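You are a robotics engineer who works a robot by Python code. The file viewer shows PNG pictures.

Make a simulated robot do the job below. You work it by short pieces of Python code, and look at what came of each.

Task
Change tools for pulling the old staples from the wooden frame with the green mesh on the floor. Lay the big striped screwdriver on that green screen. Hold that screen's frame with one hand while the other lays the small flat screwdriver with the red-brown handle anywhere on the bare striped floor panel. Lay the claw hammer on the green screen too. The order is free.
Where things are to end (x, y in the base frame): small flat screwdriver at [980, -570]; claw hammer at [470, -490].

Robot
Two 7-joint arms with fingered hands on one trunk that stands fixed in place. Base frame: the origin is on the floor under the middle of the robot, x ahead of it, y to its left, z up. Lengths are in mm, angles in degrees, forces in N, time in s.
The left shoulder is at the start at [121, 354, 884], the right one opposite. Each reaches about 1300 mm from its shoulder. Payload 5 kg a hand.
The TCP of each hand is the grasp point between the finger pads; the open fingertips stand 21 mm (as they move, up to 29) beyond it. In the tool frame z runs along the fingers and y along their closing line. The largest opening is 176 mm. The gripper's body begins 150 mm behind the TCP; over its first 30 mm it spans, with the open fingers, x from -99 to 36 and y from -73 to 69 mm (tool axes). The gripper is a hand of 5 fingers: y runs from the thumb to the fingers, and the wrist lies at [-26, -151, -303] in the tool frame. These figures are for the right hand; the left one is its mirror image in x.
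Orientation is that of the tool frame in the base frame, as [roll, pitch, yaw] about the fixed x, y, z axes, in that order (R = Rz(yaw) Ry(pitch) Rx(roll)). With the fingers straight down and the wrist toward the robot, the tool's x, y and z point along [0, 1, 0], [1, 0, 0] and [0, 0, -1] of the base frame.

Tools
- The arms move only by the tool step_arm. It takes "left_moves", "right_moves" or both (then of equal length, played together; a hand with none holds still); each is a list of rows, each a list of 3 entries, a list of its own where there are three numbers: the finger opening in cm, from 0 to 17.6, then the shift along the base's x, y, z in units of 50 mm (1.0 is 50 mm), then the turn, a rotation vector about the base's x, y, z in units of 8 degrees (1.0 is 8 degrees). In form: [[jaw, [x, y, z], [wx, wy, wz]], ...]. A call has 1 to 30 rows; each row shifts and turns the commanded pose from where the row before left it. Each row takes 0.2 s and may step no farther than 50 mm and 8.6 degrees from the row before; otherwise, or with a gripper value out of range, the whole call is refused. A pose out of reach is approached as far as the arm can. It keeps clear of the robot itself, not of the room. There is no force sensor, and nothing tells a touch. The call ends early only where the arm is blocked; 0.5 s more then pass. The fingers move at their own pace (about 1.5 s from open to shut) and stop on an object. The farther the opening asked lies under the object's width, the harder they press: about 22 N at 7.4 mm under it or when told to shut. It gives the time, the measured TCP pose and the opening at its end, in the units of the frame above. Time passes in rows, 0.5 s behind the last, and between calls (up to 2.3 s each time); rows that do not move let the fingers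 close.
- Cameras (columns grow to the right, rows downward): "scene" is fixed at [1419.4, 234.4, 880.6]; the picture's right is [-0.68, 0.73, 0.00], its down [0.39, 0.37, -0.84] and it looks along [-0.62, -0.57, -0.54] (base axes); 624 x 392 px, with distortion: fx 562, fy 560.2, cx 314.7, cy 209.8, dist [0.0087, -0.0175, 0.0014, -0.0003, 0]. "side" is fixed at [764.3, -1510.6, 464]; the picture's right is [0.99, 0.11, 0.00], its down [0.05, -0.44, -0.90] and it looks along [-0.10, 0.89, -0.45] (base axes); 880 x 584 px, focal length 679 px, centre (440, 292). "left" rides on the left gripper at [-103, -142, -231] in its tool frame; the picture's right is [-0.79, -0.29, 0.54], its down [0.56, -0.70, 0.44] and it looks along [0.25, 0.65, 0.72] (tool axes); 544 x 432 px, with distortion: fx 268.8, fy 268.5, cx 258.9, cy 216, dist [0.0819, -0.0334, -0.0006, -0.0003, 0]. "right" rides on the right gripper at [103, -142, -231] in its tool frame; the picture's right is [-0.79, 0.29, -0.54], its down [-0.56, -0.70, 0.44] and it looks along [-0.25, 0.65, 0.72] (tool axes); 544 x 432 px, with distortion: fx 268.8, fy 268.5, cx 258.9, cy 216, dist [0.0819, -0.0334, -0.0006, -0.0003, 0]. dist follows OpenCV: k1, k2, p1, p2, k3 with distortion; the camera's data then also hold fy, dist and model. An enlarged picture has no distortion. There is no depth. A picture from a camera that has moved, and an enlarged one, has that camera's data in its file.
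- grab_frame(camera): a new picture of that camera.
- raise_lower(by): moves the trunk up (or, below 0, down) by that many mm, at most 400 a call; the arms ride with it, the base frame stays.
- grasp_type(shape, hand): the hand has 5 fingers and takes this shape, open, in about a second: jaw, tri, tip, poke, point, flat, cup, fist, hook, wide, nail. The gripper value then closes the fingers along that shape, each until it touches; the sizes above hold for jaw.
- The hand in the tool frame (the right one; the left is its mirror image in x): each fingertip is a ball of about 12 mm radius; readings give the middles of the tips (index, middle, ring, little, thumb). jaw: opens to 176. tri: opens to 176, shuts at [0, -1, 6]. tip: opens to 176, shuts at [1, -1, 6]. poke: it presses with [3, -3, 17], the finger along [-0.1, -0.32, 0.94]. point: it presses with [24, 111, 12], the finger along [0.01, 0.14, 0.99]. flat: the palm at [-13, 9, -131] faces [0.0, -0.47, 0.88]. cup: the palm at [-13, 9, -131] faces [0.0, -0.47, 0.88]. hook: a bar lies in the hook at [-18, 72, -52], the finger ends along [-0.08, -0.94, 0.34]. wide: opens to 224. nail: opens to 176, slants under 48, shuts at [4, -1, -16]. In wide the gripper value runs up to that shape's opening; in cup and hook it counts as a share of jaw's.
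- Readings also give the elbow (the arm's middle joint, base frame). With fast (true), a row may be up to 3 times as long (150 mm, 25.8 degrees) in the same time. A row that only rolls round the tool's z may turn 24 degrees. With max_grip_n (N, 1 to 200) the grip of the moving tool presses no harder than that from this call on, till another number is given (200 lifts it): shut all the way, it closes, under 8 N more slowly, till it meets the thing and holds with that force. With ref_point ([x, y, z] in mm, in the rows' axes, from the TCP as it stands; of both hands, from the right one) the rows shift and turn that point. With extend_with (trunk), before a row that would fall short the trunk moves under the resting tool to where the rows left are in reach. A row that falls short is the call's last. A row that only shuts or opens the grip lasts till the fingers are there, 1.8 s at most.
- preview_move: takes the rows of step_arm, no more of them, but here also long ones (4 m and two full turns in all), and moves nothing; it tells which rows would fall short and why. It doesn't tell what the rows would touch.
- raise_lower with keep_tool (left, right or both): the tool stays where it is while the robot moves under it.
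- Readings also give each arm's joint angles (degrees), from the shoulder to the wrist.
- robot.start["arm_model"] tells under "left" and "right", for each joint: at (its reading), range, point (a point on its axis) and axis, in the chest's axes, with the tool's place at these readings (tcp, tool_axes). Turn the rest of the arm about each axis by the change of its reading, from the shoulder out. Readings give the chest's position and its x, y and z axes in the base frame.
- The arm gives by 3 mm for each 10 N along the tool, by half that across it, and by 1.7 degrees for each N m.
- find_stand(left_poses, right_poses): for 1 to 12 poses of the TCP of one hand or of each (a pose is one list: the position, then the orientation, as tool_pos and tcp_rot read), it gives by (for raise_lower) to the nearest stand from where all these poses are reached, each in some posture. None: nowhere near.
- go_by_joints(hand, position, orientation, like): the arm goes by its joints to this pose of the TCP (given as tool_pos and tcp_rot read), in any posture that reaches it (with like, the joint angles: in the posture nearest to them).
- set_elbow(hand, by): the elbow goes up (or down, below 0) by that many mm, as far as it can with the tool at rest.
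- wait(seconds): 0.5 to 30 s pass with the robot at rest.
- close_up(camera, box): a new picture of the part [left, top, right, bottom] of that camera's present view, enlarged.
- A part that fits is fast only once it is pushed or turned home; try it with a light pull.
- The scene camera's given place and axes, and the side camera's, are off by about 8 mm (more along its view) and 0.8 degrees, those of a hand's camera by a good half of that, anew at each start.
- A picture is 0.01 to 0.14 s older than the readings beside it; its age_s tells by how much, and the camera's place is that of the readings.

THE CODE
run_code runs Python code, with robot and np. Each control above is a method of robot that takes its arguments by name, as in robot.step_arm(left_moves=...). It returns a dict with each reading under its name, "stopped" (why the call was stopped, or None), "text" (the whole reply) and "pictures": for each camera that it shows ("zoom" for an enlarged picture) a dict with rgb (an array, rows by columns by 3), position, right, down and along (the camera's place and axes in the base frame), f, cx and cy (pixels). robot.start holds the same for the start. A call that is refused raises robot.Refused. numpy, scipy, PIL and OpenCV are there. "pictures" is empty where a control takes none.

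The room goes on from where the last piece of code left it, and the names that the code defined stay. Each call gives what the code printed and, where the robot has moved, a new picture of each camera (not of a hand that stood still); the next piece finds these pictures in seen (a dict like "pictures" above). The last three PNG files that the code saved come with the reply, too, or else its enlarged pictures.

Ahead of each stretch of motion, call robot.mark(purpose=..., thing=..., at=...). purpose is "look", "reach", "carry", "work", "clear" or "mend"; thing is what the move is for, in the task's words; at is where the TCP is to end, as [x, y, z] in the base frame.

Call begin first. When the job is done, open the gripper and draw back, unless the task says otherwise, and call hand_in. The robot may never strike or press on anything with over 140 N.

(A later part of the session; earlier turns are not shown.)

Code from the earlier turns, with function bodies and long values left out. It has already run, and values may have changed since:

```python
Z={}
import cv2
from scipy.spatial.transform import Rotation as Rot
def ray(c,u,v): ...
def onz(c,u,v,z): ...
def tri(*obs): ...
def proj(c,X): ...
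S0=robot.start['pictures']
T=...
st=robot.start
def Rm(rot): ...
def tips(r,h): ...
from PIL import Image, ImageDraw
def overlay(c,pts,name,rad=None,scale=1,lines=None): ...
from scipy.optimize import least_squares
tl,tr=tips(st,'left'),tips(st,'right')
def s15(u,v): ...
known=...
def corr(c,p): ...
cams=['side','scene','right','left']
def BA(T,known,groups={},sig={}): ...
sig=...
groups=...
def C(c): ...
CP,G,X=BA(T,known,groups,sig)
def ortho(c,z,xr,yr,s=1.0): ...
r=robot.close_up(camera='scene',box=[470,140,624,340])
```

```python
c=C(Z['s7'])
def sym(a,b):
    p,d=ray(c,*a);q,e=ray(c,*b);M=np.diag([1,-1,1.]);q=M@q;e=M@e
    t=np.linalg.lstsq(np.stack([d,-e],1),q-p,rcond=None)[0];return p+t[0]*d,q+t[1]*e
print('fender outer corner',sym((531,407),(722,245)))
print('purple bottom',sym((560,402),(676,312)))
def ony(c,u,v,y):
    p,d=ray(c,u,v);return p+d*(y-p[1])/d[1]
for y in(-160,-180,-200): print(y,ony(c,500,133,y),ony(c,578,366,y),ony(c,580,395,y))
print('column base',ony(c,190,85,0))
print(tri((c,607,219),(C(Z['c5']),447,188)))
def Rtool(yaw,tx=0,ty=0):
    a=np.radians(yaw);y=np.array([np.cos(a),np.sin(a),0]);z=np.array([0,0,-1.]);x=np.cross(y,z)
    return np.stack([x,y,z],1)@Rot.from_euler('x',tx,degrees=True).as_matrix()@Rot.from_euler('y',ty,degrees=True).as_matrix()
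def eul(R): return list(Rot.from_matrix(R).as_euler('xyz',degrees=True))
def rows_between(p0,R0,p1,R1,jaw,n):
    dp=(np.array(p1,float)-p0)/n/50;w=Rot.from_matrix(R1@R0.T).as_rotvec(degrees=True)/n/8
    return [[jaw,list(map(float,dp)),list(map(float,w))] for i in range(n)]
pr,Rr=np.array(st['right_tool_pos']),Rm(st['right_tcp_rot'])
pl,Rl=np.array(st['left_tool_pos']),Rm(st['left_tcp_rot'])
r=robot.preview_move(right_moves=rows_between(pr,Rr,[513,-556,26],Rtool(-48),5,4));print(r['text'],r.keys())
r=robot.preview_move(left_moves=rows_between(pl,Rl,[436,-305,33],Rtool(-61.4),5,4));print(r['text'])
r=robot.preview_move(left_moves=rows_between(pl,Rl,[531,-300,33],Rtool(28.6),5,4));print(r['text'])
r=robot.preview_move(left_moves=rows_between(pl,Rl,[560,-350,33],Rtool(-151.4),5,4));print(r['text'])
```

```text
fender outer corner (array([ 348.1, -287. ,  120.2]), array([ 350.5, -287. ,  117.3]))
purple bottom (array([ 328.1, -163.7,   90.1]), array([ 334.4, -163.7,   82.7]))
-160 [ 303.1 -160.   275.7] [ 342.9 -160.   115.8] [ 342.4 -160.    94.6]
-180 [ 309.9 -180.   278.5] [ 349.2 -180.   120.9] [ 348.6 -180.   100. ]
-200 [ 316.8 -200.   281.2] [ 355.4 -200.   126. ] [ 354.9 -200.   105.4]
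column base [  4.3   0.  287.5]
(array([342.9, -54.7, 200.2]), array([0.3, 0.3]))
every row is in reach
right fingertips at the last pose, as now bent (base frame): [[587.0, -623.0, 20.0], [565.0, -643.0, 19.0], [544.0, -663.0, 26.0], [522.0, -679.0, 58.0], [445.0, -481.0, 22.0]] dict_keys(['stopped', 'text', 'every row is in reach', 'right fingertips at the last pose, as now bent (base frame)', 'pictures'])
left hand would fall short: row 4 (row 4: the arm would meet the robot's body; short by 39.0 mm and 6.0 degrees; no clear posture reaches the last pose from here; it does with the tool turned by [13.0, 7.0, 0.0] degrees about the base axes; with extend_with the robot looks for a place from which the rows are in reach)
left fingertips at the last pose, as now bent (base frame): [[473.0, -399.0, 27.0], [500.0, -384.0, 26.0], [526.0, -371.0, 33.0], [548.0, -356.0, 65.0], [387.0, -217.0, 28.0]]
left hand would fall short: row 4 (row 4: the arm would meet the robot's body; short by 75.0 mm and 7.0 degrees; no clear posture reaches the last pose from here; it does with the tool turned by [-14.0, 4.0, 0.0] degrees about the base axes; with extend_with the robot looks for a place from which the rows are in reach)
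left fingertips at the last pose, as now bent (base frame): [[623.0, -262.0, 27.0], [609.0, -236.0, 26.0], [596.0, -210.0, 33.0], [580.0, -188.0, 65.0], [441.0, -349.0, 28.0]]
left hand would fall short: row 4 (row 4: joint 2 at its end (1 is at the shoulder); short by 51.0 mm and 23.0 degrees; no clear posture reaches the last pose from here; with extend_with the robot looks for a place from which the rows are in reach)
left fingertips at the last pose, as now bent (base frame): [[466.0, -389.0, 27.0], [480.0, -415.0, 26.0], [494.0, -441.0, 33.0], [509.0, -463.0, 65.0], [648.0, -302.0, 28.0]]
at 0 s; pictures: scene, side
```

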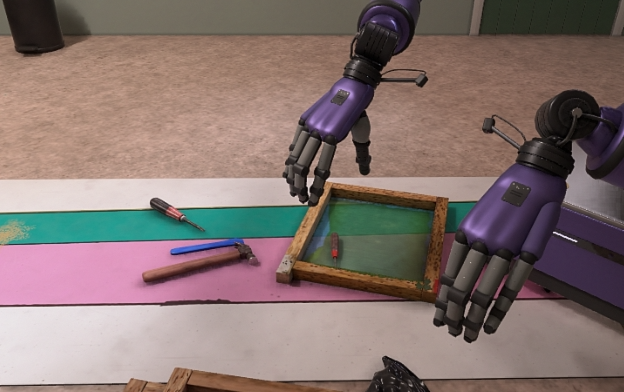

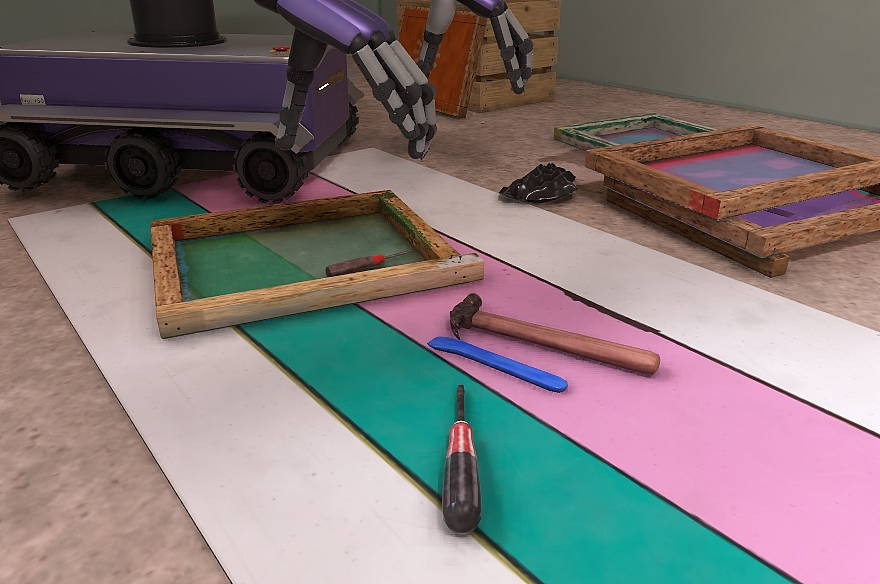

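```python
ang=28.6;U=np.array([np.cos(np.radians(ang)),np.sin(np.radians(ang)),0]);N=np.array([-U[1],U[0],0]);O=np.array([323,-738,0.])
def F(u,n,z): return O+u*U+n*N+np.array([0,0,z])
def show(R,p,left=False):
    s=-1 if left else 1
    return 'wrist',p+R@[-26*s,-151,-303],'cam',p+R@[103*s,-142,-231]
for (u,tx,ty) in [(335,0,-15),(335,0,-20),(335,8,-15),(335,8,-20),(335,12,-15),(350,0,-25),(350,8,-25)]:
    R=Rtool(ang-90,tx,ty);p=F(u,326,30)
    r=robot.preview_move(left_moves=rows_between(pl,Rl,p,R,5,4));print(u,tx,ty,show(R,p,True),r['text'].split('\n')[0])
for name,p,yaw in [('smallput',[970,-575,26],-48),('smallput',[970,-575,26],-20),('ham',[760,-725,26],68),('ham',[760,-725,26],-112),('big',[725,-1015,30],5),('hamput',[470,-490,30],-61),('hamput',[470,-490,30],28),('hamput',[470,-490,30],68),('hamput',[470,-490,30],-112),('bigput',[330,-600,30],28),('bigput',[330,-600,30],-61)]:
    R=Rtool(yaw);p=np.array(p,float)
    r=robot.preview_move(right_moves=rows_between(pr,Rr,p,R,5,6));print(name,yaw,show(R,p),r['text'].split('\n')[0])
```

```text
335 0 -15 ('wrist', array([ 479.7, -109.3,  315.9]), 'cam', array([ 358.2, -185.7,  279.8])) every row is in reach
335 0 -20 ('wrist', array([501.2, -97.5, 305.8]), 'cam', array([ 377.5, -175.3,  282.3])) every row is in reach
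335 8 -15 ('wrist', array([ 499.4, -145.5,  334.2]), 'cam', array([ 375.5, -217.5,  297.1])) every row is in reach
335 8 -20 ('wrist', array([ 520.3, -132.5,  324.2]), 'cam', array([ 395. , -207.3,  299.6])) every row is in reach
335 12 -15 ('wrist', array([ 509.7, -164.4,  341.1]), 'cam', array([ 384.6, -234.1,  303.9])) every row is in reach
350 0 -25 ('wrist', array([535.1, -79.1, 293.6]), 'cam', array([ 410. , -157.5,  282.9])) every row is in reach
350 8 -25 ('wrist', array([ 553.3, -112.6,  312.1]), 'cam', array([ 427.5, -189.6,  300.2])) every row is in reach
smallput -48 ('wrist', array([ 849.6, -480.2,  329. ]), 'cam', array([ 951.5, -400.6,  257. ])) every row is in reach
smallput -20 ('wrist', array([ 819.2, -547.8,  329. ]), 'cam', array([ 871.8, -429.6,  257. ])) every row is in reach
ham 68 ('wrist', array([ 727.5, -874.7,  329. ]), 'cam', array([ 611.3, -818.1,  257. ])) right hand would fall short: row 6 (row 6: the arm is stretched; short by 8.0 mm and 1.0 degrees; the last pose is in reach with the trunk moved by -50.0 mm; with extend_with the robot looks for a place from which the rows are in reach)
ham -112 ('wrist', array([ 792.5, -575.3,  329. ]), 'cam', array([ 908.7, -631.9,  257. ])) every row is in reach
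big 5 ('wrist', array([  576.8, -1054.1,   333. ]), 'cam', array([ 574.6, -924.8,  261. ])) right hand would fall short: row 6 (row 6: the arm is stretched; short by 39.0 mm and 0.0 degrees; no clear posture reaches the last pose from here; with extend_with the robot looks for a place from which the rows are in reach)
hamput -61 ('wrist', array([ 374.1, -370.5,  333. ]), 'cam', array([ 491.2, -315.9,  261. ])) every row is in reach
hamput 28 ('wrist', array([ 348.9, -583.8,  333. ]), 'cam', array([ 296.3, -465.7,  261. ])) every row is in reach
hamput 68 ('wrist', array([ 437.5, -639.7,  333. ]), 'cam', array([ 321.3, -583.1,  261. ])) every row is in reach
hamput -112 ('wrist', array([ 502.5, -340.3,  333. ]), 'cam', array([ 618.7, -396.9,  261. ])) every row is in reach
bigput 28 ('wrist', array([ 208.9, -693.8,  333. ]), 'cam', array([ 156.3, -575.7,  261. ])) every row is in reach
bigput -61 ('wrist', array([ 234.1, -480.5,  333. ]), 'cam', array([ 351.2, -425.9,  261. ])) every row is in reach
at 0 s; pictures: scene, side
```

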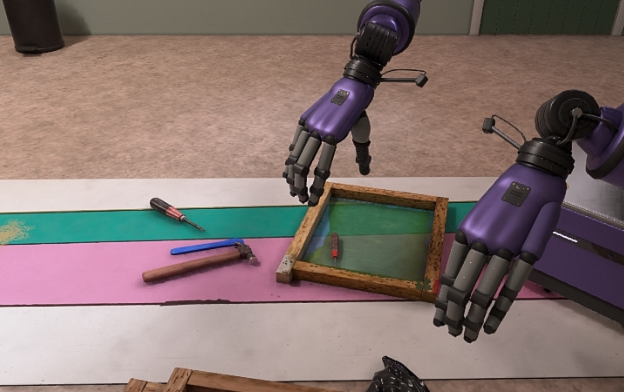

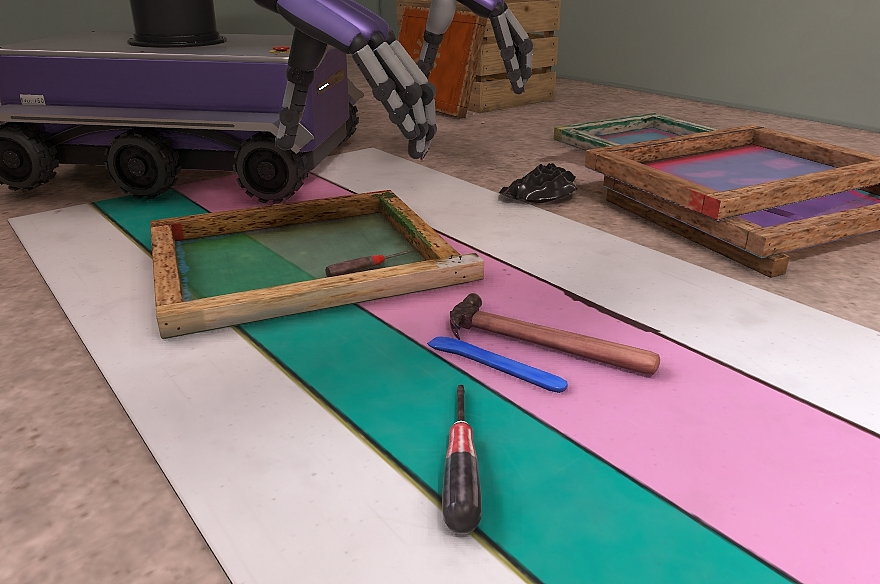

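```python
for p,yaw,tx,ty in [([724,-1008,27],5,0,-6),([724,-1008,27],5,0,-10),([724,-1008,27],5,0,-14),([724,-1008,27],5,-6,-10),([724,-1008,27],5,-8,-6),([724,-1008,27],0,0,-10),([745,-720,26],68,0,0),([745,-720,26],68,0,-5),([745,-720,26],68,0,-8)]:
    R=Rtool(yaw,tx,ty);p=np.array(p,float)
    r=robot.preview_move(right_moves=rows_between(pr,Rr,p,R,5,6));print(p,yaw,tx,ty,show(R,p),r['text'].split('\n')[0])
    print('   ',robot.find_stand(right_poses=[list(map(float,p))+eul(R)])['text'])
print(robot.find_stand(right_poses=[[724,-1008,27]+eul(Rtool(5))])['text'])
```

```text
[  724. -1008.    27.] 5 0 -6 ('wrist', array([  573.1, -1015.4,   331.1]), 'cam', array([ 571.5, -894.3,  246. ])) right hand would fall short: row 6 (row 6: the arm is stretched; short by 12.0 mm and 0.0 degrees; the last pose is in reach with the trunk moved by -50.0 mm; with extend_with the robot looks for a place from which the rows are in reach)
    by: None
[  724. -1008.    27.] 5 0 -10 ('wrist', array([ 571.2, -994.3,  329.9]), 'cam', array([ 570.2, -879.4,  236.6])) every row is in reach
    by: None
[  724. -1008.    27.] 5 0 -14 ('wrist', array([ 569.4, -973.3,  327.3]), 'cam', array([ 569. , -865.1,  226.2])) every row is in reach
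    by: None
[  724. -1008.    27.] 5 -6 -10 ('wrist', array([ 540.5, -996.9,  312.5]), 'cam', array([ 549.2, -881.2,  220.6])) every row is in reach
    by: None
[  724. -1008.    27.] 5 -8 -6 ('wrist', array([  532.4, -1018.9,   307.1]), 'cam', array([ 542.5, -896.8,  224.1])) right hand would fall short: row 6 (row 6: the arm is stretched; short by 10.0 mm and 0.0 degrees; the last pose is in reach with the trunk moved by -50.0 mm; with extend_with the robot looks for a place from which the rows are in reach)
    by: None
[  724. -1008.    27.] 0 0 -10 ('wrist', array([ 573. , -981. ,  329.9]), 'cam', array([ 582. , -866.5,  236.6])) every row is in reach
    by: None
[ 745. -720.   26.] 68 0 0 ('wrist', array([ 712.5, -869.7,  329. ]), 'cam', array([ 596.3, -813.1,  257. ])) every row is in reach
    by: None
[ 745. -720.   26.] 68 0 -5 ('wrist', array([ 688. , -859.8,  330.1]), 'cam', array([ 578. , -805.7,  247.1])) every row is in reach
    by: None
[ 745. -720.   26.] 68 0 -8 ('wrist', array([ 673.2, -853.9,  329.7]), 'cam', array([ 567.4, -801.4,  240.4])) every row is in reach
    by: None
by: None
at 0 s; pictures: scene, side
```

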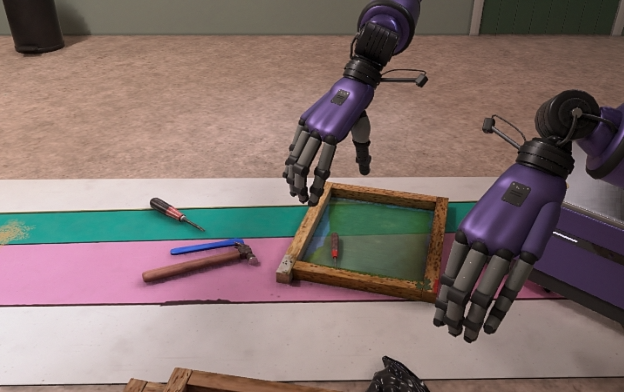

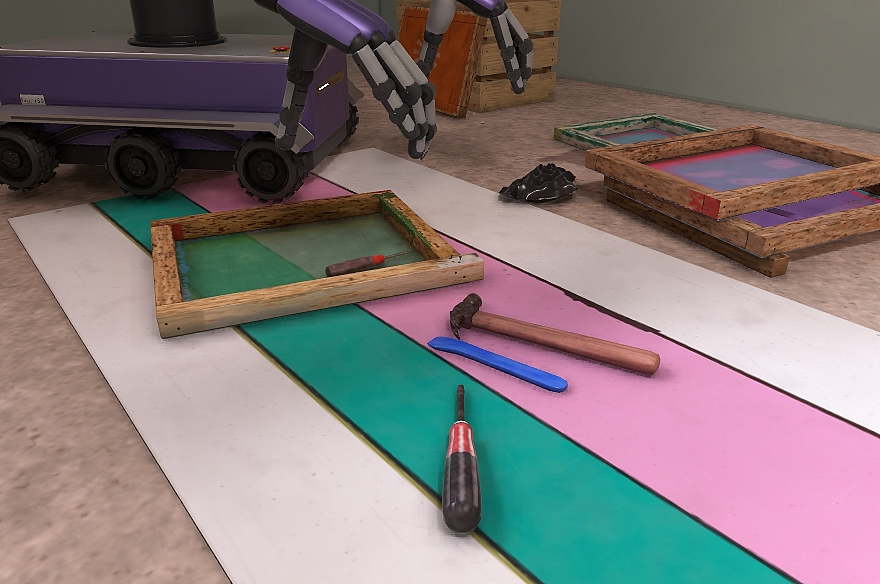

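```python
robot.mark(purpose='reach',thing="green screen's frame (left hand) and small flat screwdriver (right hand)",at=[461,-291,30])
r=robot.grasp_type(shape='tri',hand='left');print(r['text'])
robot.mark(purpose='reach',thing="small flat screwdriver",at=[520,-549,26])
r=robot.grasp_type(shape='tri',hand='right');print(r['text'])
last=r
```

```text
clock: 1.2
left_tool_pos: [655.4, -89.0, 217.6]
left_tcp_rot: [-179.8, 0.1, 90.1]
left_finger_gap: 174.0
left_shape: tri
left_fingertips: [[-14.5, 99.5, 5.5], [15.4, 100.4, 6.5], [43.4, -12.2, -91.0], [66.0, -16.4, -98.4], [0.1, -101.9, 4.3]]
left_joint angles: [42.7, 1.7, -60.9, 100.9, -15.7, -90.3, 59.7]
left_elbow: [297.2, 335.3, 417.5]
right_tool_pos: [521.1, -542.9, 210.9]
right_tcp_rot: [-179.9, 0.2, 90.1]
right_finger_gap: 175.6
right_shape: jaw
right_fingertips: [[11.2, 100.4, 5.7], [-18.6, 100.1, 6.6], [-48.2, 101.0, -0.2], [-75.0, 98.0, -32.1], [-0.2, -100.7, 2.8]]
right_joint angles: [-16.0, 50.0, 5.7, 127.5, 20.9, -47.6, 34.1]
right_elbow: [-53.7, -738.3, 614.8]
trunk travel left (down, up): [-50.0, 751.0]
chest position: [114.3, 5.4, 890.2]
chest axes: [[0.9088, -0.0023, -0.4172], [-0.0002, 1.0, -0.0058], [0.4172, 0.0053, 0.9088]]
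clock: 2.1
left_tool_pos: [655.5, -88.8, 217.1]
left_tcp_rot: [-179.8, 0.1, 90.0]
left_finger_gap: 174.0
left_shape: tri
left_fingertips: [[-14.5, 99.5, 5.5], [15.4, 100.4, 6.5], [44.3, -13.0, -96.1], [62.5, -15.6, -108.0], [0.3, -101.7, 3.3]]
left_joint angles: [42.7, 1.8, -60.9, 100.9, -15.6, -90.2, 59.7]
left_elbow: [298.8, 337.3, 417.2]
right_tool_pos: [521.0, -542.9, 211.3]
right_tcp_rot: [-179.9, 0.2, 90.0]
right_finger_gap: 173.9
right_shape: tri
right_fingertips: [[15.1, 99.7, 5.9], [-14.8, 99.8, 7.3], [-43.6, -12.4, -91.9], [-64.8, -16.3, -99.7], [-0.2, -100.7, 2.8]]
right_joint angles: [-16.0, 49.8, 5.7, 127.6, 20.7, -47.7, 34.1]
right_elbow: [-53.9, -735.2, 616.6]
trunk travel left (down, up): [-50.0, 751.0]
chest position: [114.3, 5.4, 890.2]
chest axes: [[0.9088, -0.0023, -0.4172], [-0.0001, 1.0, -0.0058], [0.4172, 0.0053, 0.9088]]
at 2 s; pictures: scene, side
```

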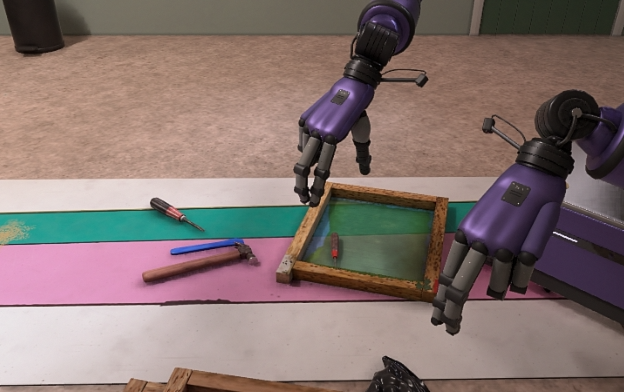

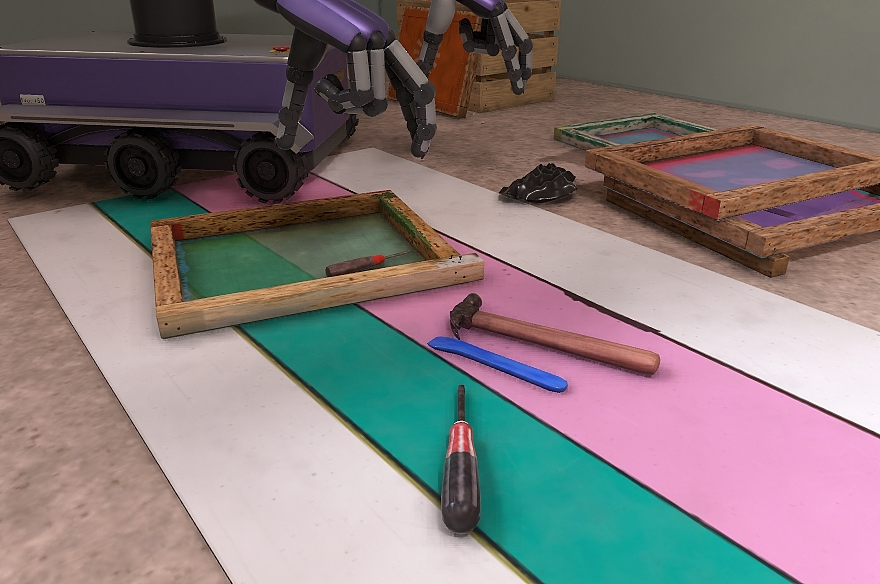

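```python
from scipy.interpolate import CubicSpline, PchipInterpolator
CMD={'left':[np.array([655.5,-88.8,217.3]),Rm([-179.8,0.1,90.0]),17.6],'right':[np.array([521.1,-542.8,211.0]),Rm([-179.9,0.15,90.05]),17.6]}
def plan(h,wps,n,jaw=None,ease=True,rs=(0,1),jawat=0,start=None):
    """wps: list of positions, last item a rotation; smooth path in n rows"""
    p0,R0,j0=start or CMD[h];R1=wps[-1];P=np.array([p0]+[np.array(w,float) for w in wps[:-1]])
    L=np.r_[0,np.cumsum(np.maximum(np.linalg.norm(np.diff(P,axis=0),axis=1),1e-6))];L/=L[-1]
    f=PchipInterpolator(L,P)
    t=np.linspace(0,1,n+1)
    if ease:
        v=np.minimum(1,np.minimum(np.arange(n)+0.8,n-np.arange(n)-0.3)/2.5);t=np.r_[0,np.cumsum(v)]/v.sum()
    Q=f(t);w=Rot.from_matrix(R1@R0.T).as_rotvec(degrees=True)
    s=np.clip((t-rs[0])/(rs[1]-rs[0]),0,1)
    rows=[]
    for i in range(n):
        j=j0 if (jaw is None or i<jawat) else jaw
        rows.append([float(j),list(map(float,(Q[i+1]-Q[i])/50)),list(map(float,w*(s[i+1]-s[i])/8))])
    return rows
def endof(h,rows,start=None):
    p,R,j=start or CMD[h];p=p.copy()
    for j,d,w in rows: p=p+np.array(d)*50;R=Rot.from_rotvec(np.array(w)*8,degrees=True).as_matrix()@R
    return [p,R,j]
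def mx(rows): return round(max(np.linalg.norm(r[1])*50 for r in rows),1),round(max(np.linalg.norm(r[2])*8 for r in rows),1)
def go(left=None,right=None,**kw):
    global last
    a={}
    if left:a['left_moves']=left
    if right:a['right_moves']=right
    r=robot.step_arm(**a,**kw);last=r
    for h,rows in(('left',left),('right',right)):
        if rows: CMD[h]=endof(h,rows)
    print('stopped',r['stopped'],'clock',r['clock'])
    for h in('left','right'):
        e=Rot.from_matrix(Rm(r[h+'_tcp_rot'])@CMD[h][1].T).as_rotvec(degrees=True)
        print(h,'pos',r[h+'_tool_pos'],'err',np.array(r[h+'_tool_pos'])-CMD[h][0],e,'gap',r[h+'_finger_gap'],'joints',r[h+'_joint angles'],'elbow',r[h+'_elbow'])
        if (left if h=='left' else right):
            print('  tips tool',[r[h+'_fingertips'][i] for i in(0,1,4)],'\n  base',tips(r,h)[[0,1,4]].round(1).tolist())
    if r['stopped']: print(r['text'])
    return r
RL=Rtool(ang-90,6,-20);PL=F(332,326,35.5)
sm_b=np.array([480.3,-585.4,14.5]);sm_t=np.array([597.3,-479.2,14.5]);sm_a=(sm_t-sm_b)/np.linalg.norm(sm_t-sm_b)
sm_ang=np.degrees(np.arctan2(sm_a[1],sm_a[0]));RS=Rtool(sm_ang-90);PS=sm_b+sm_a*53
print(PL,PS,sm_ang,show(RL,PL,True),show(RS,PS))
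Lr=plan('left',[PL+[12,5,85],PL+[0,0,45],RL],14,jaw=5.4,rs=(0,0.9))
Rr_=plan('right',[[PS[0],PS[1],80],RS],14,jaw=4.0,rs=(0,0.9))
print(mx(Lr),mx(Rr_))
print(robot.preview_move(left_moves=Lr+[[5.4,[0,0,-0.9],[0,0,0]]],right_moves=Rr_+[[4.0,[0,0,-1],[0,0,0]]])['text'])
```

```text
[ 458.4 -292.9   35.5] [ 519.5 -549.8   14.5] 42.22978420279983 ('wrist', array([ 512.8, -125. ,  325.6]), 'cam', array([ 387.8, -200.5,  301.3])) ('wrist', array([ 398.8, -455.4,  317.5]), 'cam', array([ 500.4, -375.4,  245.5]))
(np.float64(37.4), np.float64(5.9)) (np.float64(10.9), np.float64(4.4))
every row is in reach
left fingertips at the last pose, as now bent (base frame): [[491.0, -387.0, 24.0], [515.0, -374.0, 13.0], [520.0, -253.0, 111.0], [539.0, -241.0, 116.0], [407.0, -205.0, 42.0]]
right fingertips at the last pose, as now bent (base frame): [[597.0, -613.0, 24.0], [575.0, -634.0, 23.0], [479.0, -570.0, 122.0], [460.0, -582.0, 130.0], [451.0, -475.0, 26.0]]
at 2 s; pictures: scene, side
```

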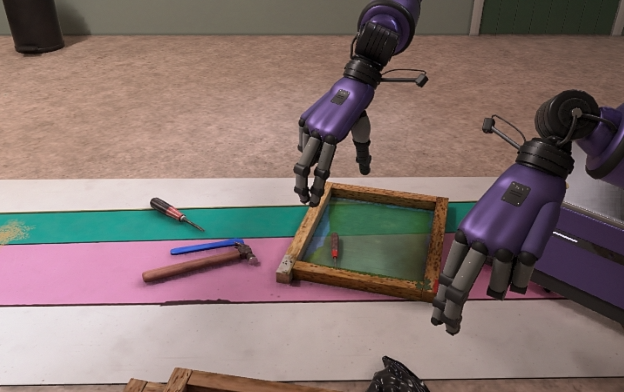

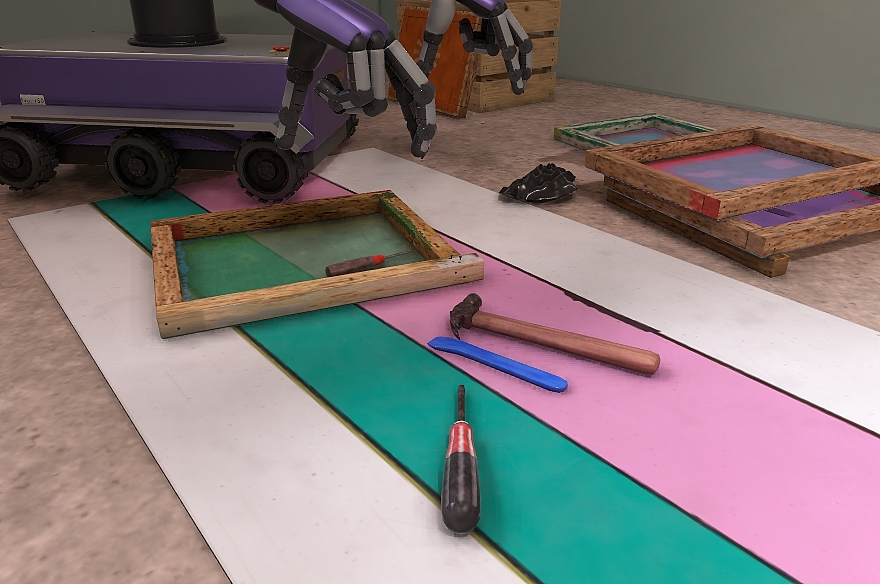

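```python
robot.mark(purpose='reach',thing="green screen's frame (left hand) and small flat screwdriver (right hand)",at=[458,-293,35])
r=go(left=Lr,right=Rr_)
```

```text
stopped None clock 6.1
left pos [457.5, -292.0, 79.3] err [-0.9  0.9 -1.2] [-0.2  0.1  0.2] gap 53.4 joints [50.4, -1.6, -75.7, 76.6, 37.2, -51.4, 13.8] elbow [350.0, 306.5, 444.3]
  tips tool [[-15.3, 39.4, 6.7], [14.7, 38.7, 7.2], [-0.2, -40.4, 5.3]] 
  base [[461.7, -334.3, 74.2], [485.4, -319.2, 63.5], [436.1, -257.3, 78.6]]
right pos [519.5, -549.8, 78.9] err [-0.  -0.  -1.1] [ 0.1 -0.2  0.1] gap 40.3 joints [-3.1, 14.5, 2.5, 114.9, -17.0, -65.3, 59.6] elbow [-62.5, -479.8, 436.1]
  tips tool [[14.2, 31.8, 6.2], [-15.1, 32.3, 7.2], [0.2, -32.6, 4.6]] 
  base [[551.4, -563.8, 72.8], [530.1, -583.8, 71.7], [497.7, -525.5, 74.2]]
at 6 s; pictures: scene, right, left, side
```

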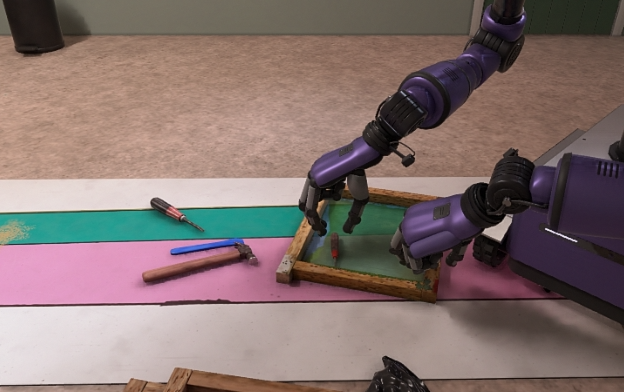

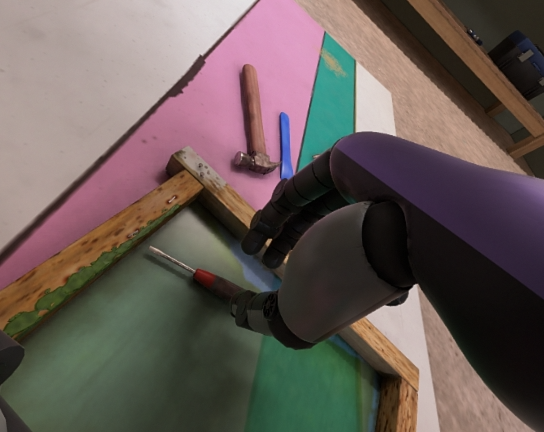

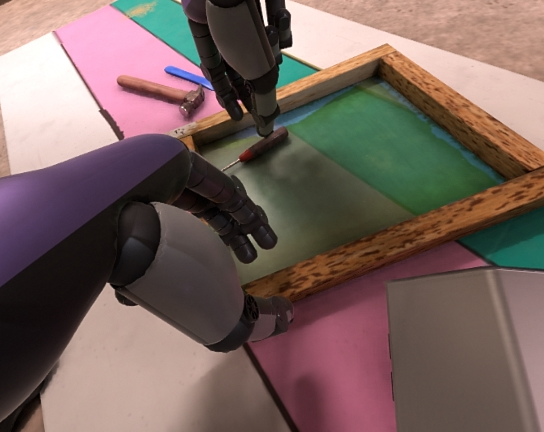

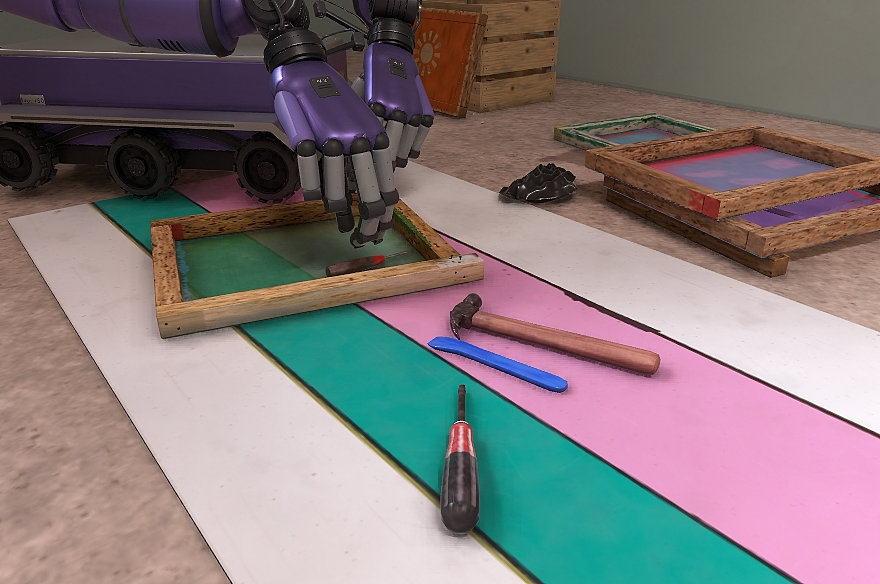

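```python
def zoom(name,cam,box):
    r=robot.close_up(camera=cam,box=box);Z[name]=r['pictures']['zoom'];Z[name]['cam']=cam;return Z[name]
for k in seen: seen[k]['cam']=k
S1=dict(seen);st1=last
zoom('r3','right',[130,120,330,340]);zoom('l1','left',[150,40,420,340]);zoom('c6','scene',[280,170,400,280])
def framelines(z=36.9):
    return [[F(0,0,z)*(1-t)+F(376,0,z)*t for t in np.linspace(0,1,9)],[F(0,310,z)*(1-t)+F(376,310,z)*t for t in np.linspace(0,1,9)],[F(-32,342,z)*(1-t)+F(408,342,z)*t for t in np.linspace(0,1,9)],[F(376,0,z),F(376,310,z)],[F(0,0,z),F(0,310,z)],[sm_b,sm_t]]
P=np.vstack([tips(last,'left')[[0,1,4]],tips(last,'right')[[0,1,4]]])
for k in ['r3','l1','c6']: overlay(C(Z[k]),P,k+'.png',rad=12,scale=2,lines=framelines())
```

```text
at 6 s; pictures: r3.png, l1.png, c6.png
```

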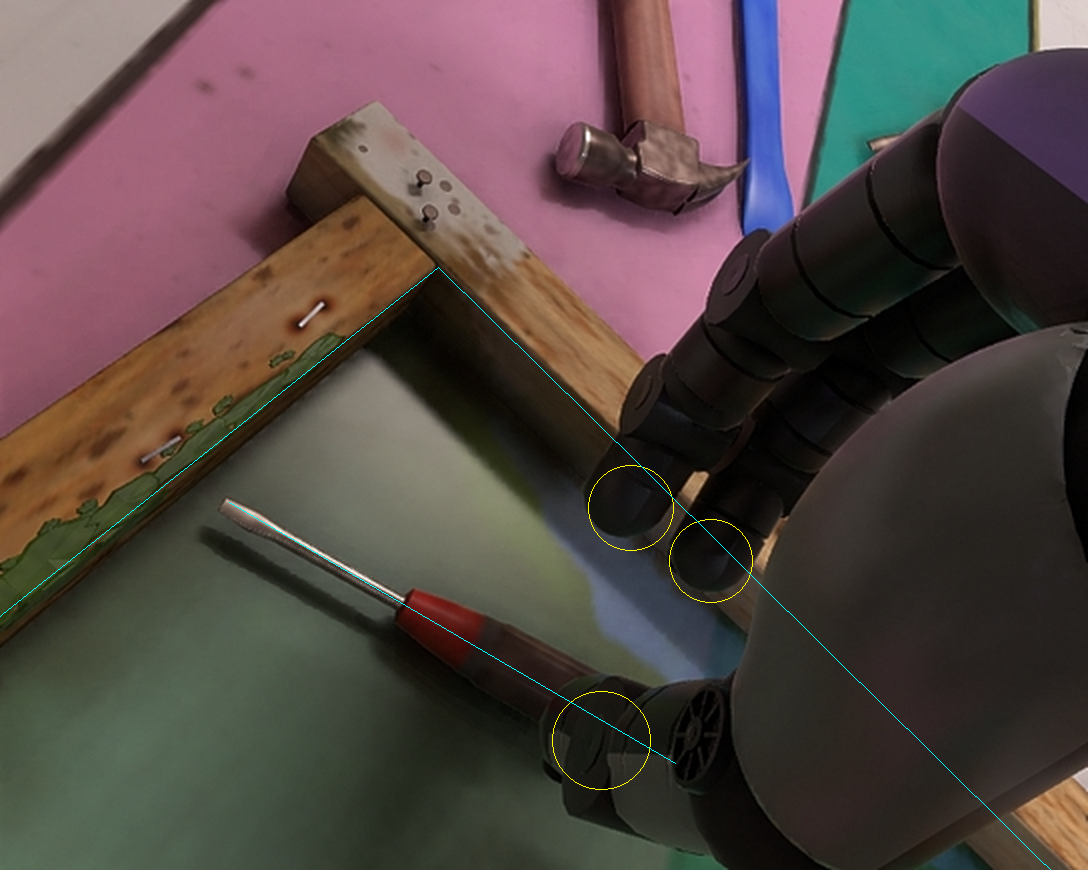

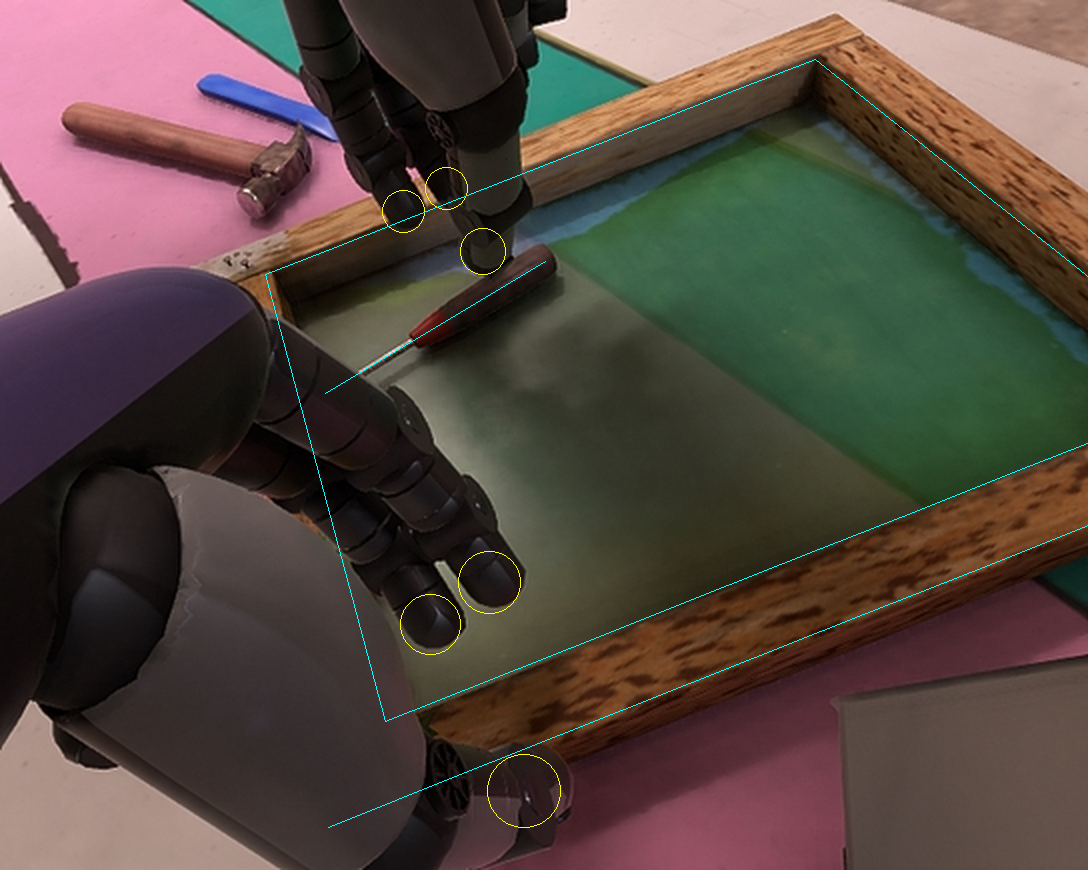

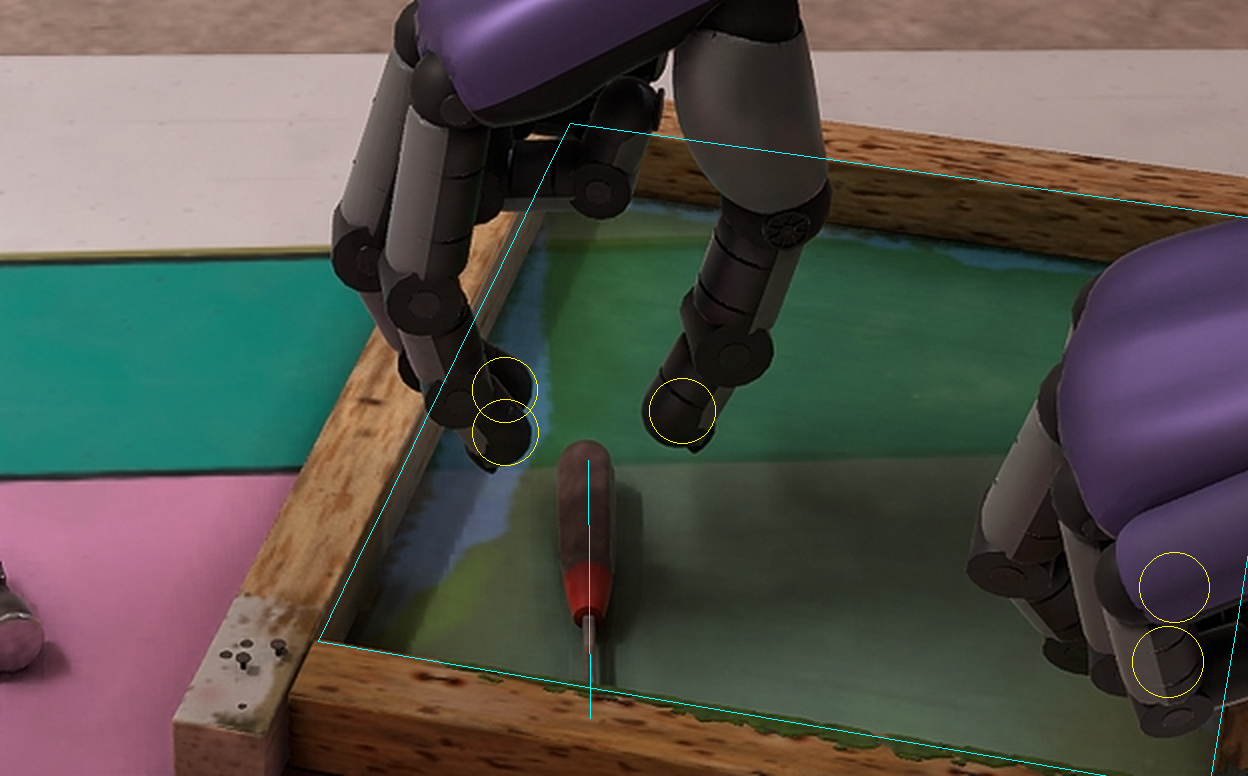

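```python
def s2(u,v): return (u+.5)/2-.5,(v+.5)/2-.5
tl1,tr1=tips(st1,'left'),tips(st1,'right')
known+= [(Z['r3'],*s2(627,502),tr1[0]),(Z['r3'],*s2(711,556),tr1[1]),(Z['l1'],*s2(490,580),tl1[0]),(Z['l1'],*s2(433,622),tl1[1]),(Z['l1'],*s2(404,211),tr1[0]),(Z['c6'],*s2(502,436),tr1[0]),(Z['c6'],*s2(677,413),tr1[4])]
T['small tip'].append((Z['r3'],*s2(224,507)))
T['small red end']+=[(Z['r3'],*s2(403,604)),(Z['l1'],*s2(415,340)),(Z['c6'],*s2(589,616))]
T['small butt']+=[(Z['l1'],*s2(548,257)),(Z['c6'],*s2(586,455))]
T['frame cornerA top (white, outer +x-y)']+=[(Z['r3'],*s2(378,101)),(Z['c6'],*s2(173,722))]
T['frame cornerA top inner']+=[(Z['r3'],*s2(313,137))]
T['inner DA top']+=[(Z['r3'],*s2(437,266)),(Z['l1'],*s2(268,274)),(Z['c6'],*s2(320,641))]
T['frame cornerB top (-x-y)']+=[(Z['l1'],*s2(836,14))]
T['inner B']=[(Z['l1'],*s2(815,60)),(Z['s6'],283,186)];groups['ftop'][2].append('inner B')
T['nail1']=[(Z['r3'],*s2(430,212)),(Z['c6'],*s2(279,646)),(Z['s3'],829,208)]
T['ham claw']+=[(Z['r3'],*s2(747,161)),(Z['l1'],*s2(301,125))]
T['ham face']=[(Z['c1'],431,252),(Z['r3'],*s2(570,151)),(Z['l1'],*s2(251,203))];sig['ham face']=1.5
T['ham butt']+=[(Z['l1'],*s2(66,117))]
T['ham neck']+=[(Z['l1'],*s2(257,160)),(Z['r3'],*s2(652,130))]
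T['blue end1']+=[(Z['l1'],*s2(198,83))]
CP,G,X=BA(T,known,groups,sig)
print(CP,G)
for n in T: print(n,X[n],tri(*[(C(c),u,v) for c,u,v in T[n]])[1] if len(T[n])>1 else '')
def uv(p): return np.array([(p-O)@U,(p-O)@N])
ortho(C(Z['l1']),G['ftop'],(330,560),(-420,-230),4).save('a.png')
ortho(C(Z['c2']),G['ftop'],(330,560),(-420,-230),4).save('b.png')
for q in [(620,635),(520,680),(900,517),(700,690),(900,607)]: print(q,uv(onz(C(Z['l1']),*s2(*q),G['ftop'])))
```

```text
{'side': array([ 3.4,  1.4,  6.2, -0.4, -0.4,  0.2]), 'scene': array([-3.4, -4.4, -7.7,  0.2, -0.5, -0.7]), 'right': array([ 1. ,  0.3,  5.4, -0.1, -0.2,  0.6]), 'left': array([-1.4,  0.2, -0.6, -0.1,  0.1,  0. ])} {'ftop': np.float64(36.76624752155451), 'panel': np.float64(3.9829204059480126)}
small tip [ 597.2 -479.3   12.6] [0.2 0.5 0.7]
small red end [ 554.4 -518.7   15.1] [2.  0.7 0.8 1.  2.9 0.2]
small butt [ 480.3 -585.4   17.3] [0.3 1.8 1.5 1.3 1. ]
frame cornerA top (white, outer +x-y) [ 718.7 -561.9   36.9] [1.7 1.  1.2 0.6 0.9]
frame cornerA top inner [ 703.9 -534.5   36.8] [1.6 0.9 1.6 0.6]
frame cornerA bottom [ 718.4 -562.5    4.3] [0.2 0.2]
frame cornerB top (-x-y) [ 309.2 -785.7   36.9] [0.1 0.1]
frame cornerC top (-x+y) [ 128.3 -453.6   36.8] [0.8 0.8]
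frame cornerD top [ 515.4 -240.3   36.8] [0.4 0.4]
big tip [ 710.5 -859.1   11.8] [0.4 0.4]
big collar [ 720.3 -939.9   20.3] [1.9 1.9]
big butt [  732.6 -1078.4    23.1] [1.1 1.1]
ham butt [ 940.7 -794.1   18.4] [2.4 1.5 2.6]
ham neck [ 717.9 -703.2   16.5] [5.1 2.6 3.9 3.1]
ham face [ 710.7 -655.9   16.2] [0.3 2.  1.9]
ham claw [ 698.8 -751.7   14.4] [3.7 4.4 4.9 1.5]
blue end1 [ 831.5 -843.3   10.5] [0.6 1.4 1.1]
blue end2 [ 659.1 -758.9    4.4] [0.7 0.7]
inner DA top [ 652.5 -558.8   36.6] [1.  0.3 0.8 0.6 1.  0.7]
blotch1 [ 961.1 -693.5    4. ] [1. 1.]
inner D top [ 501.7 -288.7   36.8] [0.8 0.6 1. ]
inner B [ 323.1 -738.2   36.6] [0.7 0.7]
nail1 [ 669.6 -560.7   42.6] [0.2 0.1 0.2]
(620, 635) [274.2 313.1]
(520, 680) [319.3 315.2]
(900, 517) [147.8 310.3]
(700, 690) [255.5 346.2]
(900, 607) [170.8 345. ]
at 6 s; pictures: a.png, b.png
```

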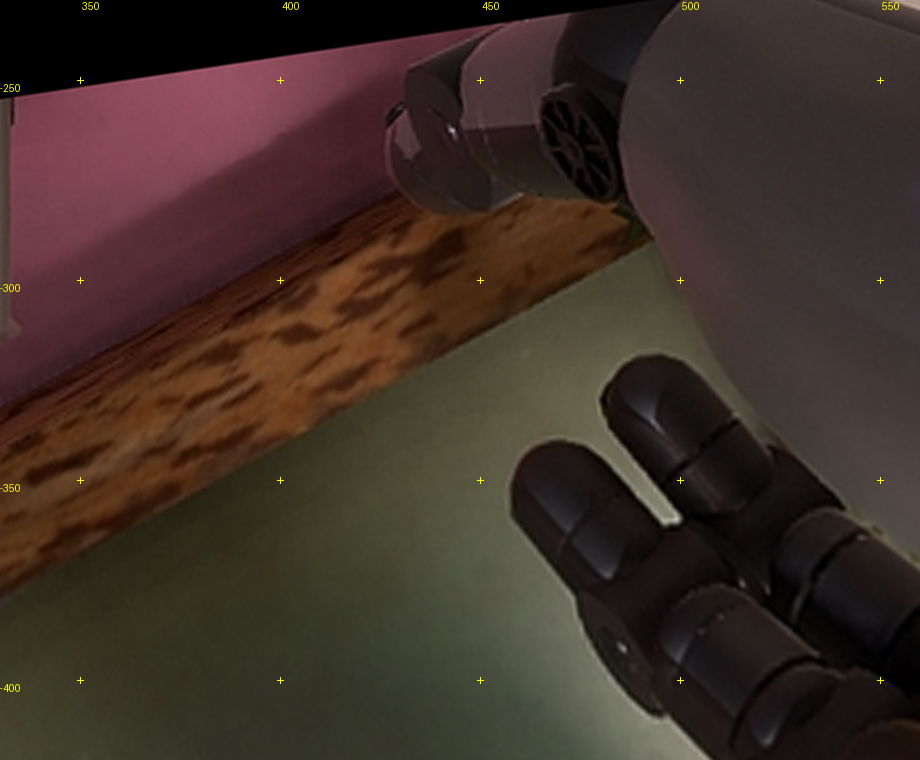

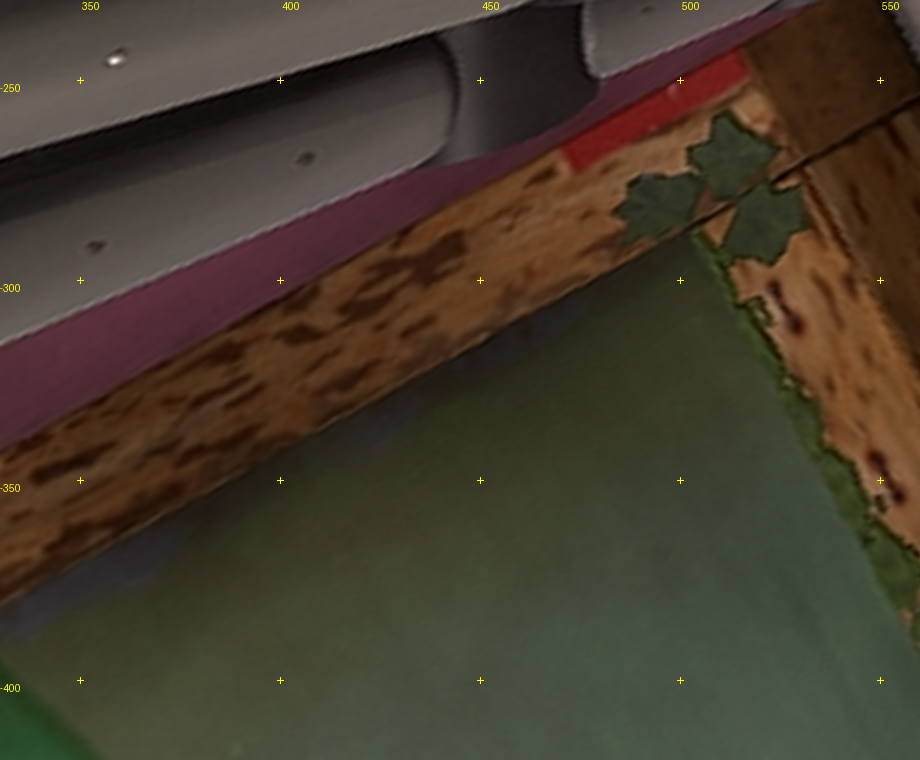

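```python
RL=Rtool(ang-90,5,-19);PL=F(332,326.5,33.7)
robot.mark(purpose='reach',thing="green screen's frame",at=list(map(float,PL)))
Lr=plan('left',[PL,RL],5)
print(mx(Lr),robot.preview_move(left_moves=Lr)['text'])
r=go(left=Lr+[[0,[0,0,0],[0,0,0]]],max_grip_n=14)
```

```text
(np.float64(15.6), np.float64(0.5)) every row is in reach
left fingertips at the last pose, as now bent (base frame): [[462.0, -335.0, 28.0], [486.0, -320.0, 19.0], [518.0, -254.0, 112.0], [538.0, -241.0, 116.0], [436.0, -258.0, 32.0]]
stopped None clock 8.5
left pos [457.8, -293.0, 33.8] err [-0.4 -0.6  0.1] [-0.3 -0.4  0. ] gap 33.8 joints [54.3, -1.8, -84.4, 70.6, 39.2, -42.0, 17.2] elbow [375.8, 301.4, 454.6]
  tips tool [[-14.9, 28.5, 7.1], [14.6, 25.9, 7.4], [0.9, -33.9, 6.8]] 
  base [[457.0, -325.7, 29.6], [479.8, -309.4, 20.1], [440.2, -263.5, 29.8]]
right pos [519.6, -549.9, 79.3] err [ 0.1 -0.1 -0.7] [ 0.1 -0.2 -0.1] gap 40.3 joints [-3.1, 14.5, 2.6, 114.8, -16.8, -65.1, 59.6] elbow [-66.4, -482.5, 439.1]
at 8 s; pictures: scene, left, side
```

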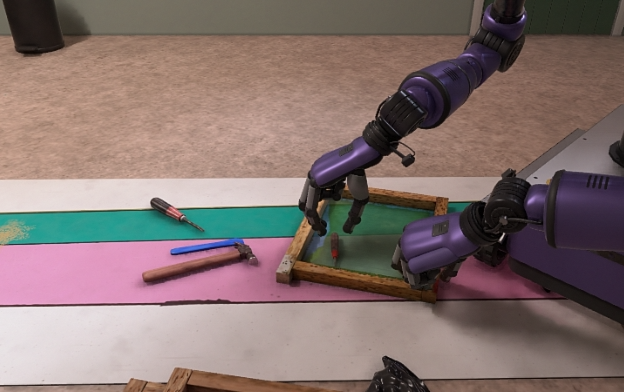

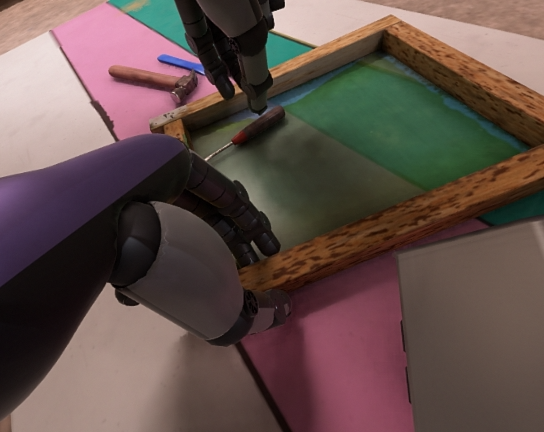

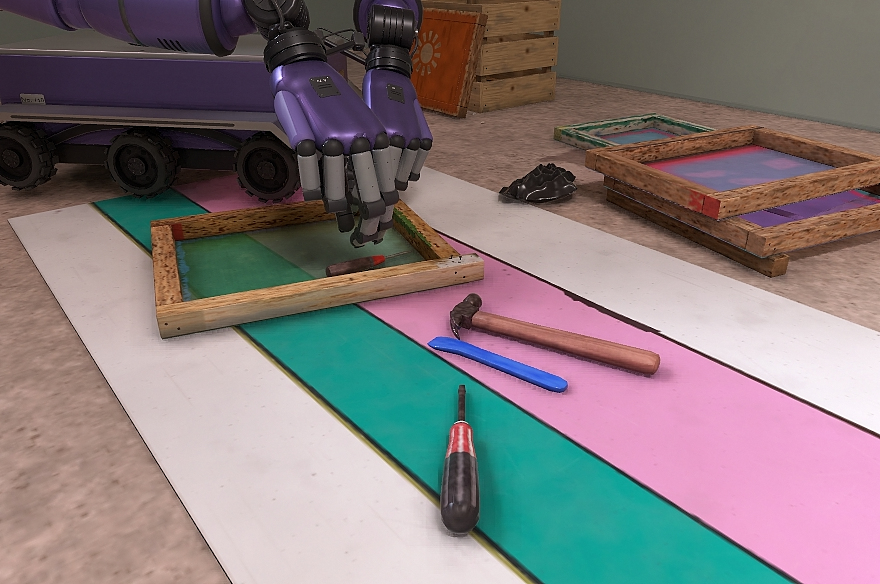

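```python
RS=Rtool(sm_ang-90,-3,0);PS=sm_b+sm_a*56;PS[2]=24.3
robot.mark(purpose='reach',thing="small flat screwdriver",at=list(map(float,PS)))
Rr_=plan('right',[PS+[0,0,22],PS,RS],7,jaw=3.5,rs=(0,0.6))
print(mx(Rr_),robot.preview_move(right_moves=Rr_)['text'])
r=go(right=Rr_+[[0,[0,0,0],[0,0,0]]],max_grip_n=12)
zoom('t1','scene',[290,200,380,280]);zoom('t2','right',[190,220,330,340]);
```

```text
(np.float64(11.2), np.float64(1.0)) every row is in reach
right fingertips at the last pose, as now bent (base frame): [[554.0, -562.0, 19.0], [532.0, -582.0, 19.0], [478.0, -564.0, 120.0], [461.0, -576.0, 131.0], [499.0, -523.0, 17.0]]
stopped None clock 11.9
left pos [457.5, -292.8, 33.7] err [-0.7 -0.4  0. ] [-0.3 -0.3  0. ] gap 28.6 joints [54.2, -1.9, -84.5, 70.4, 39.2, -41.9, 17.2] elbow [374.1, 303.3, 456.5]
right pos [521.8, -547.6, 28.7] err [0.  0.2 4.4] [0.9 0.1 0.3] gap 7.2 joints [-2.5, 12.3, 1.1, 107.6, -22.7, -57.7, 63.4] elbow [-62.6, -462.0, 432.2]
  tips tool [[15.7, 14.1, 6.9], [-14.9, 13.2, 6.4], [-1.0, -25.6, 6.4]] 
  base [[543.1, -547.5, 22.5], [519.9, -567.5, 22.7], [504.0, -529.6, 21.3]]
at 12 s; pictures: scene, right, left, side, 075_zoom.png, 076_zoom.png
```

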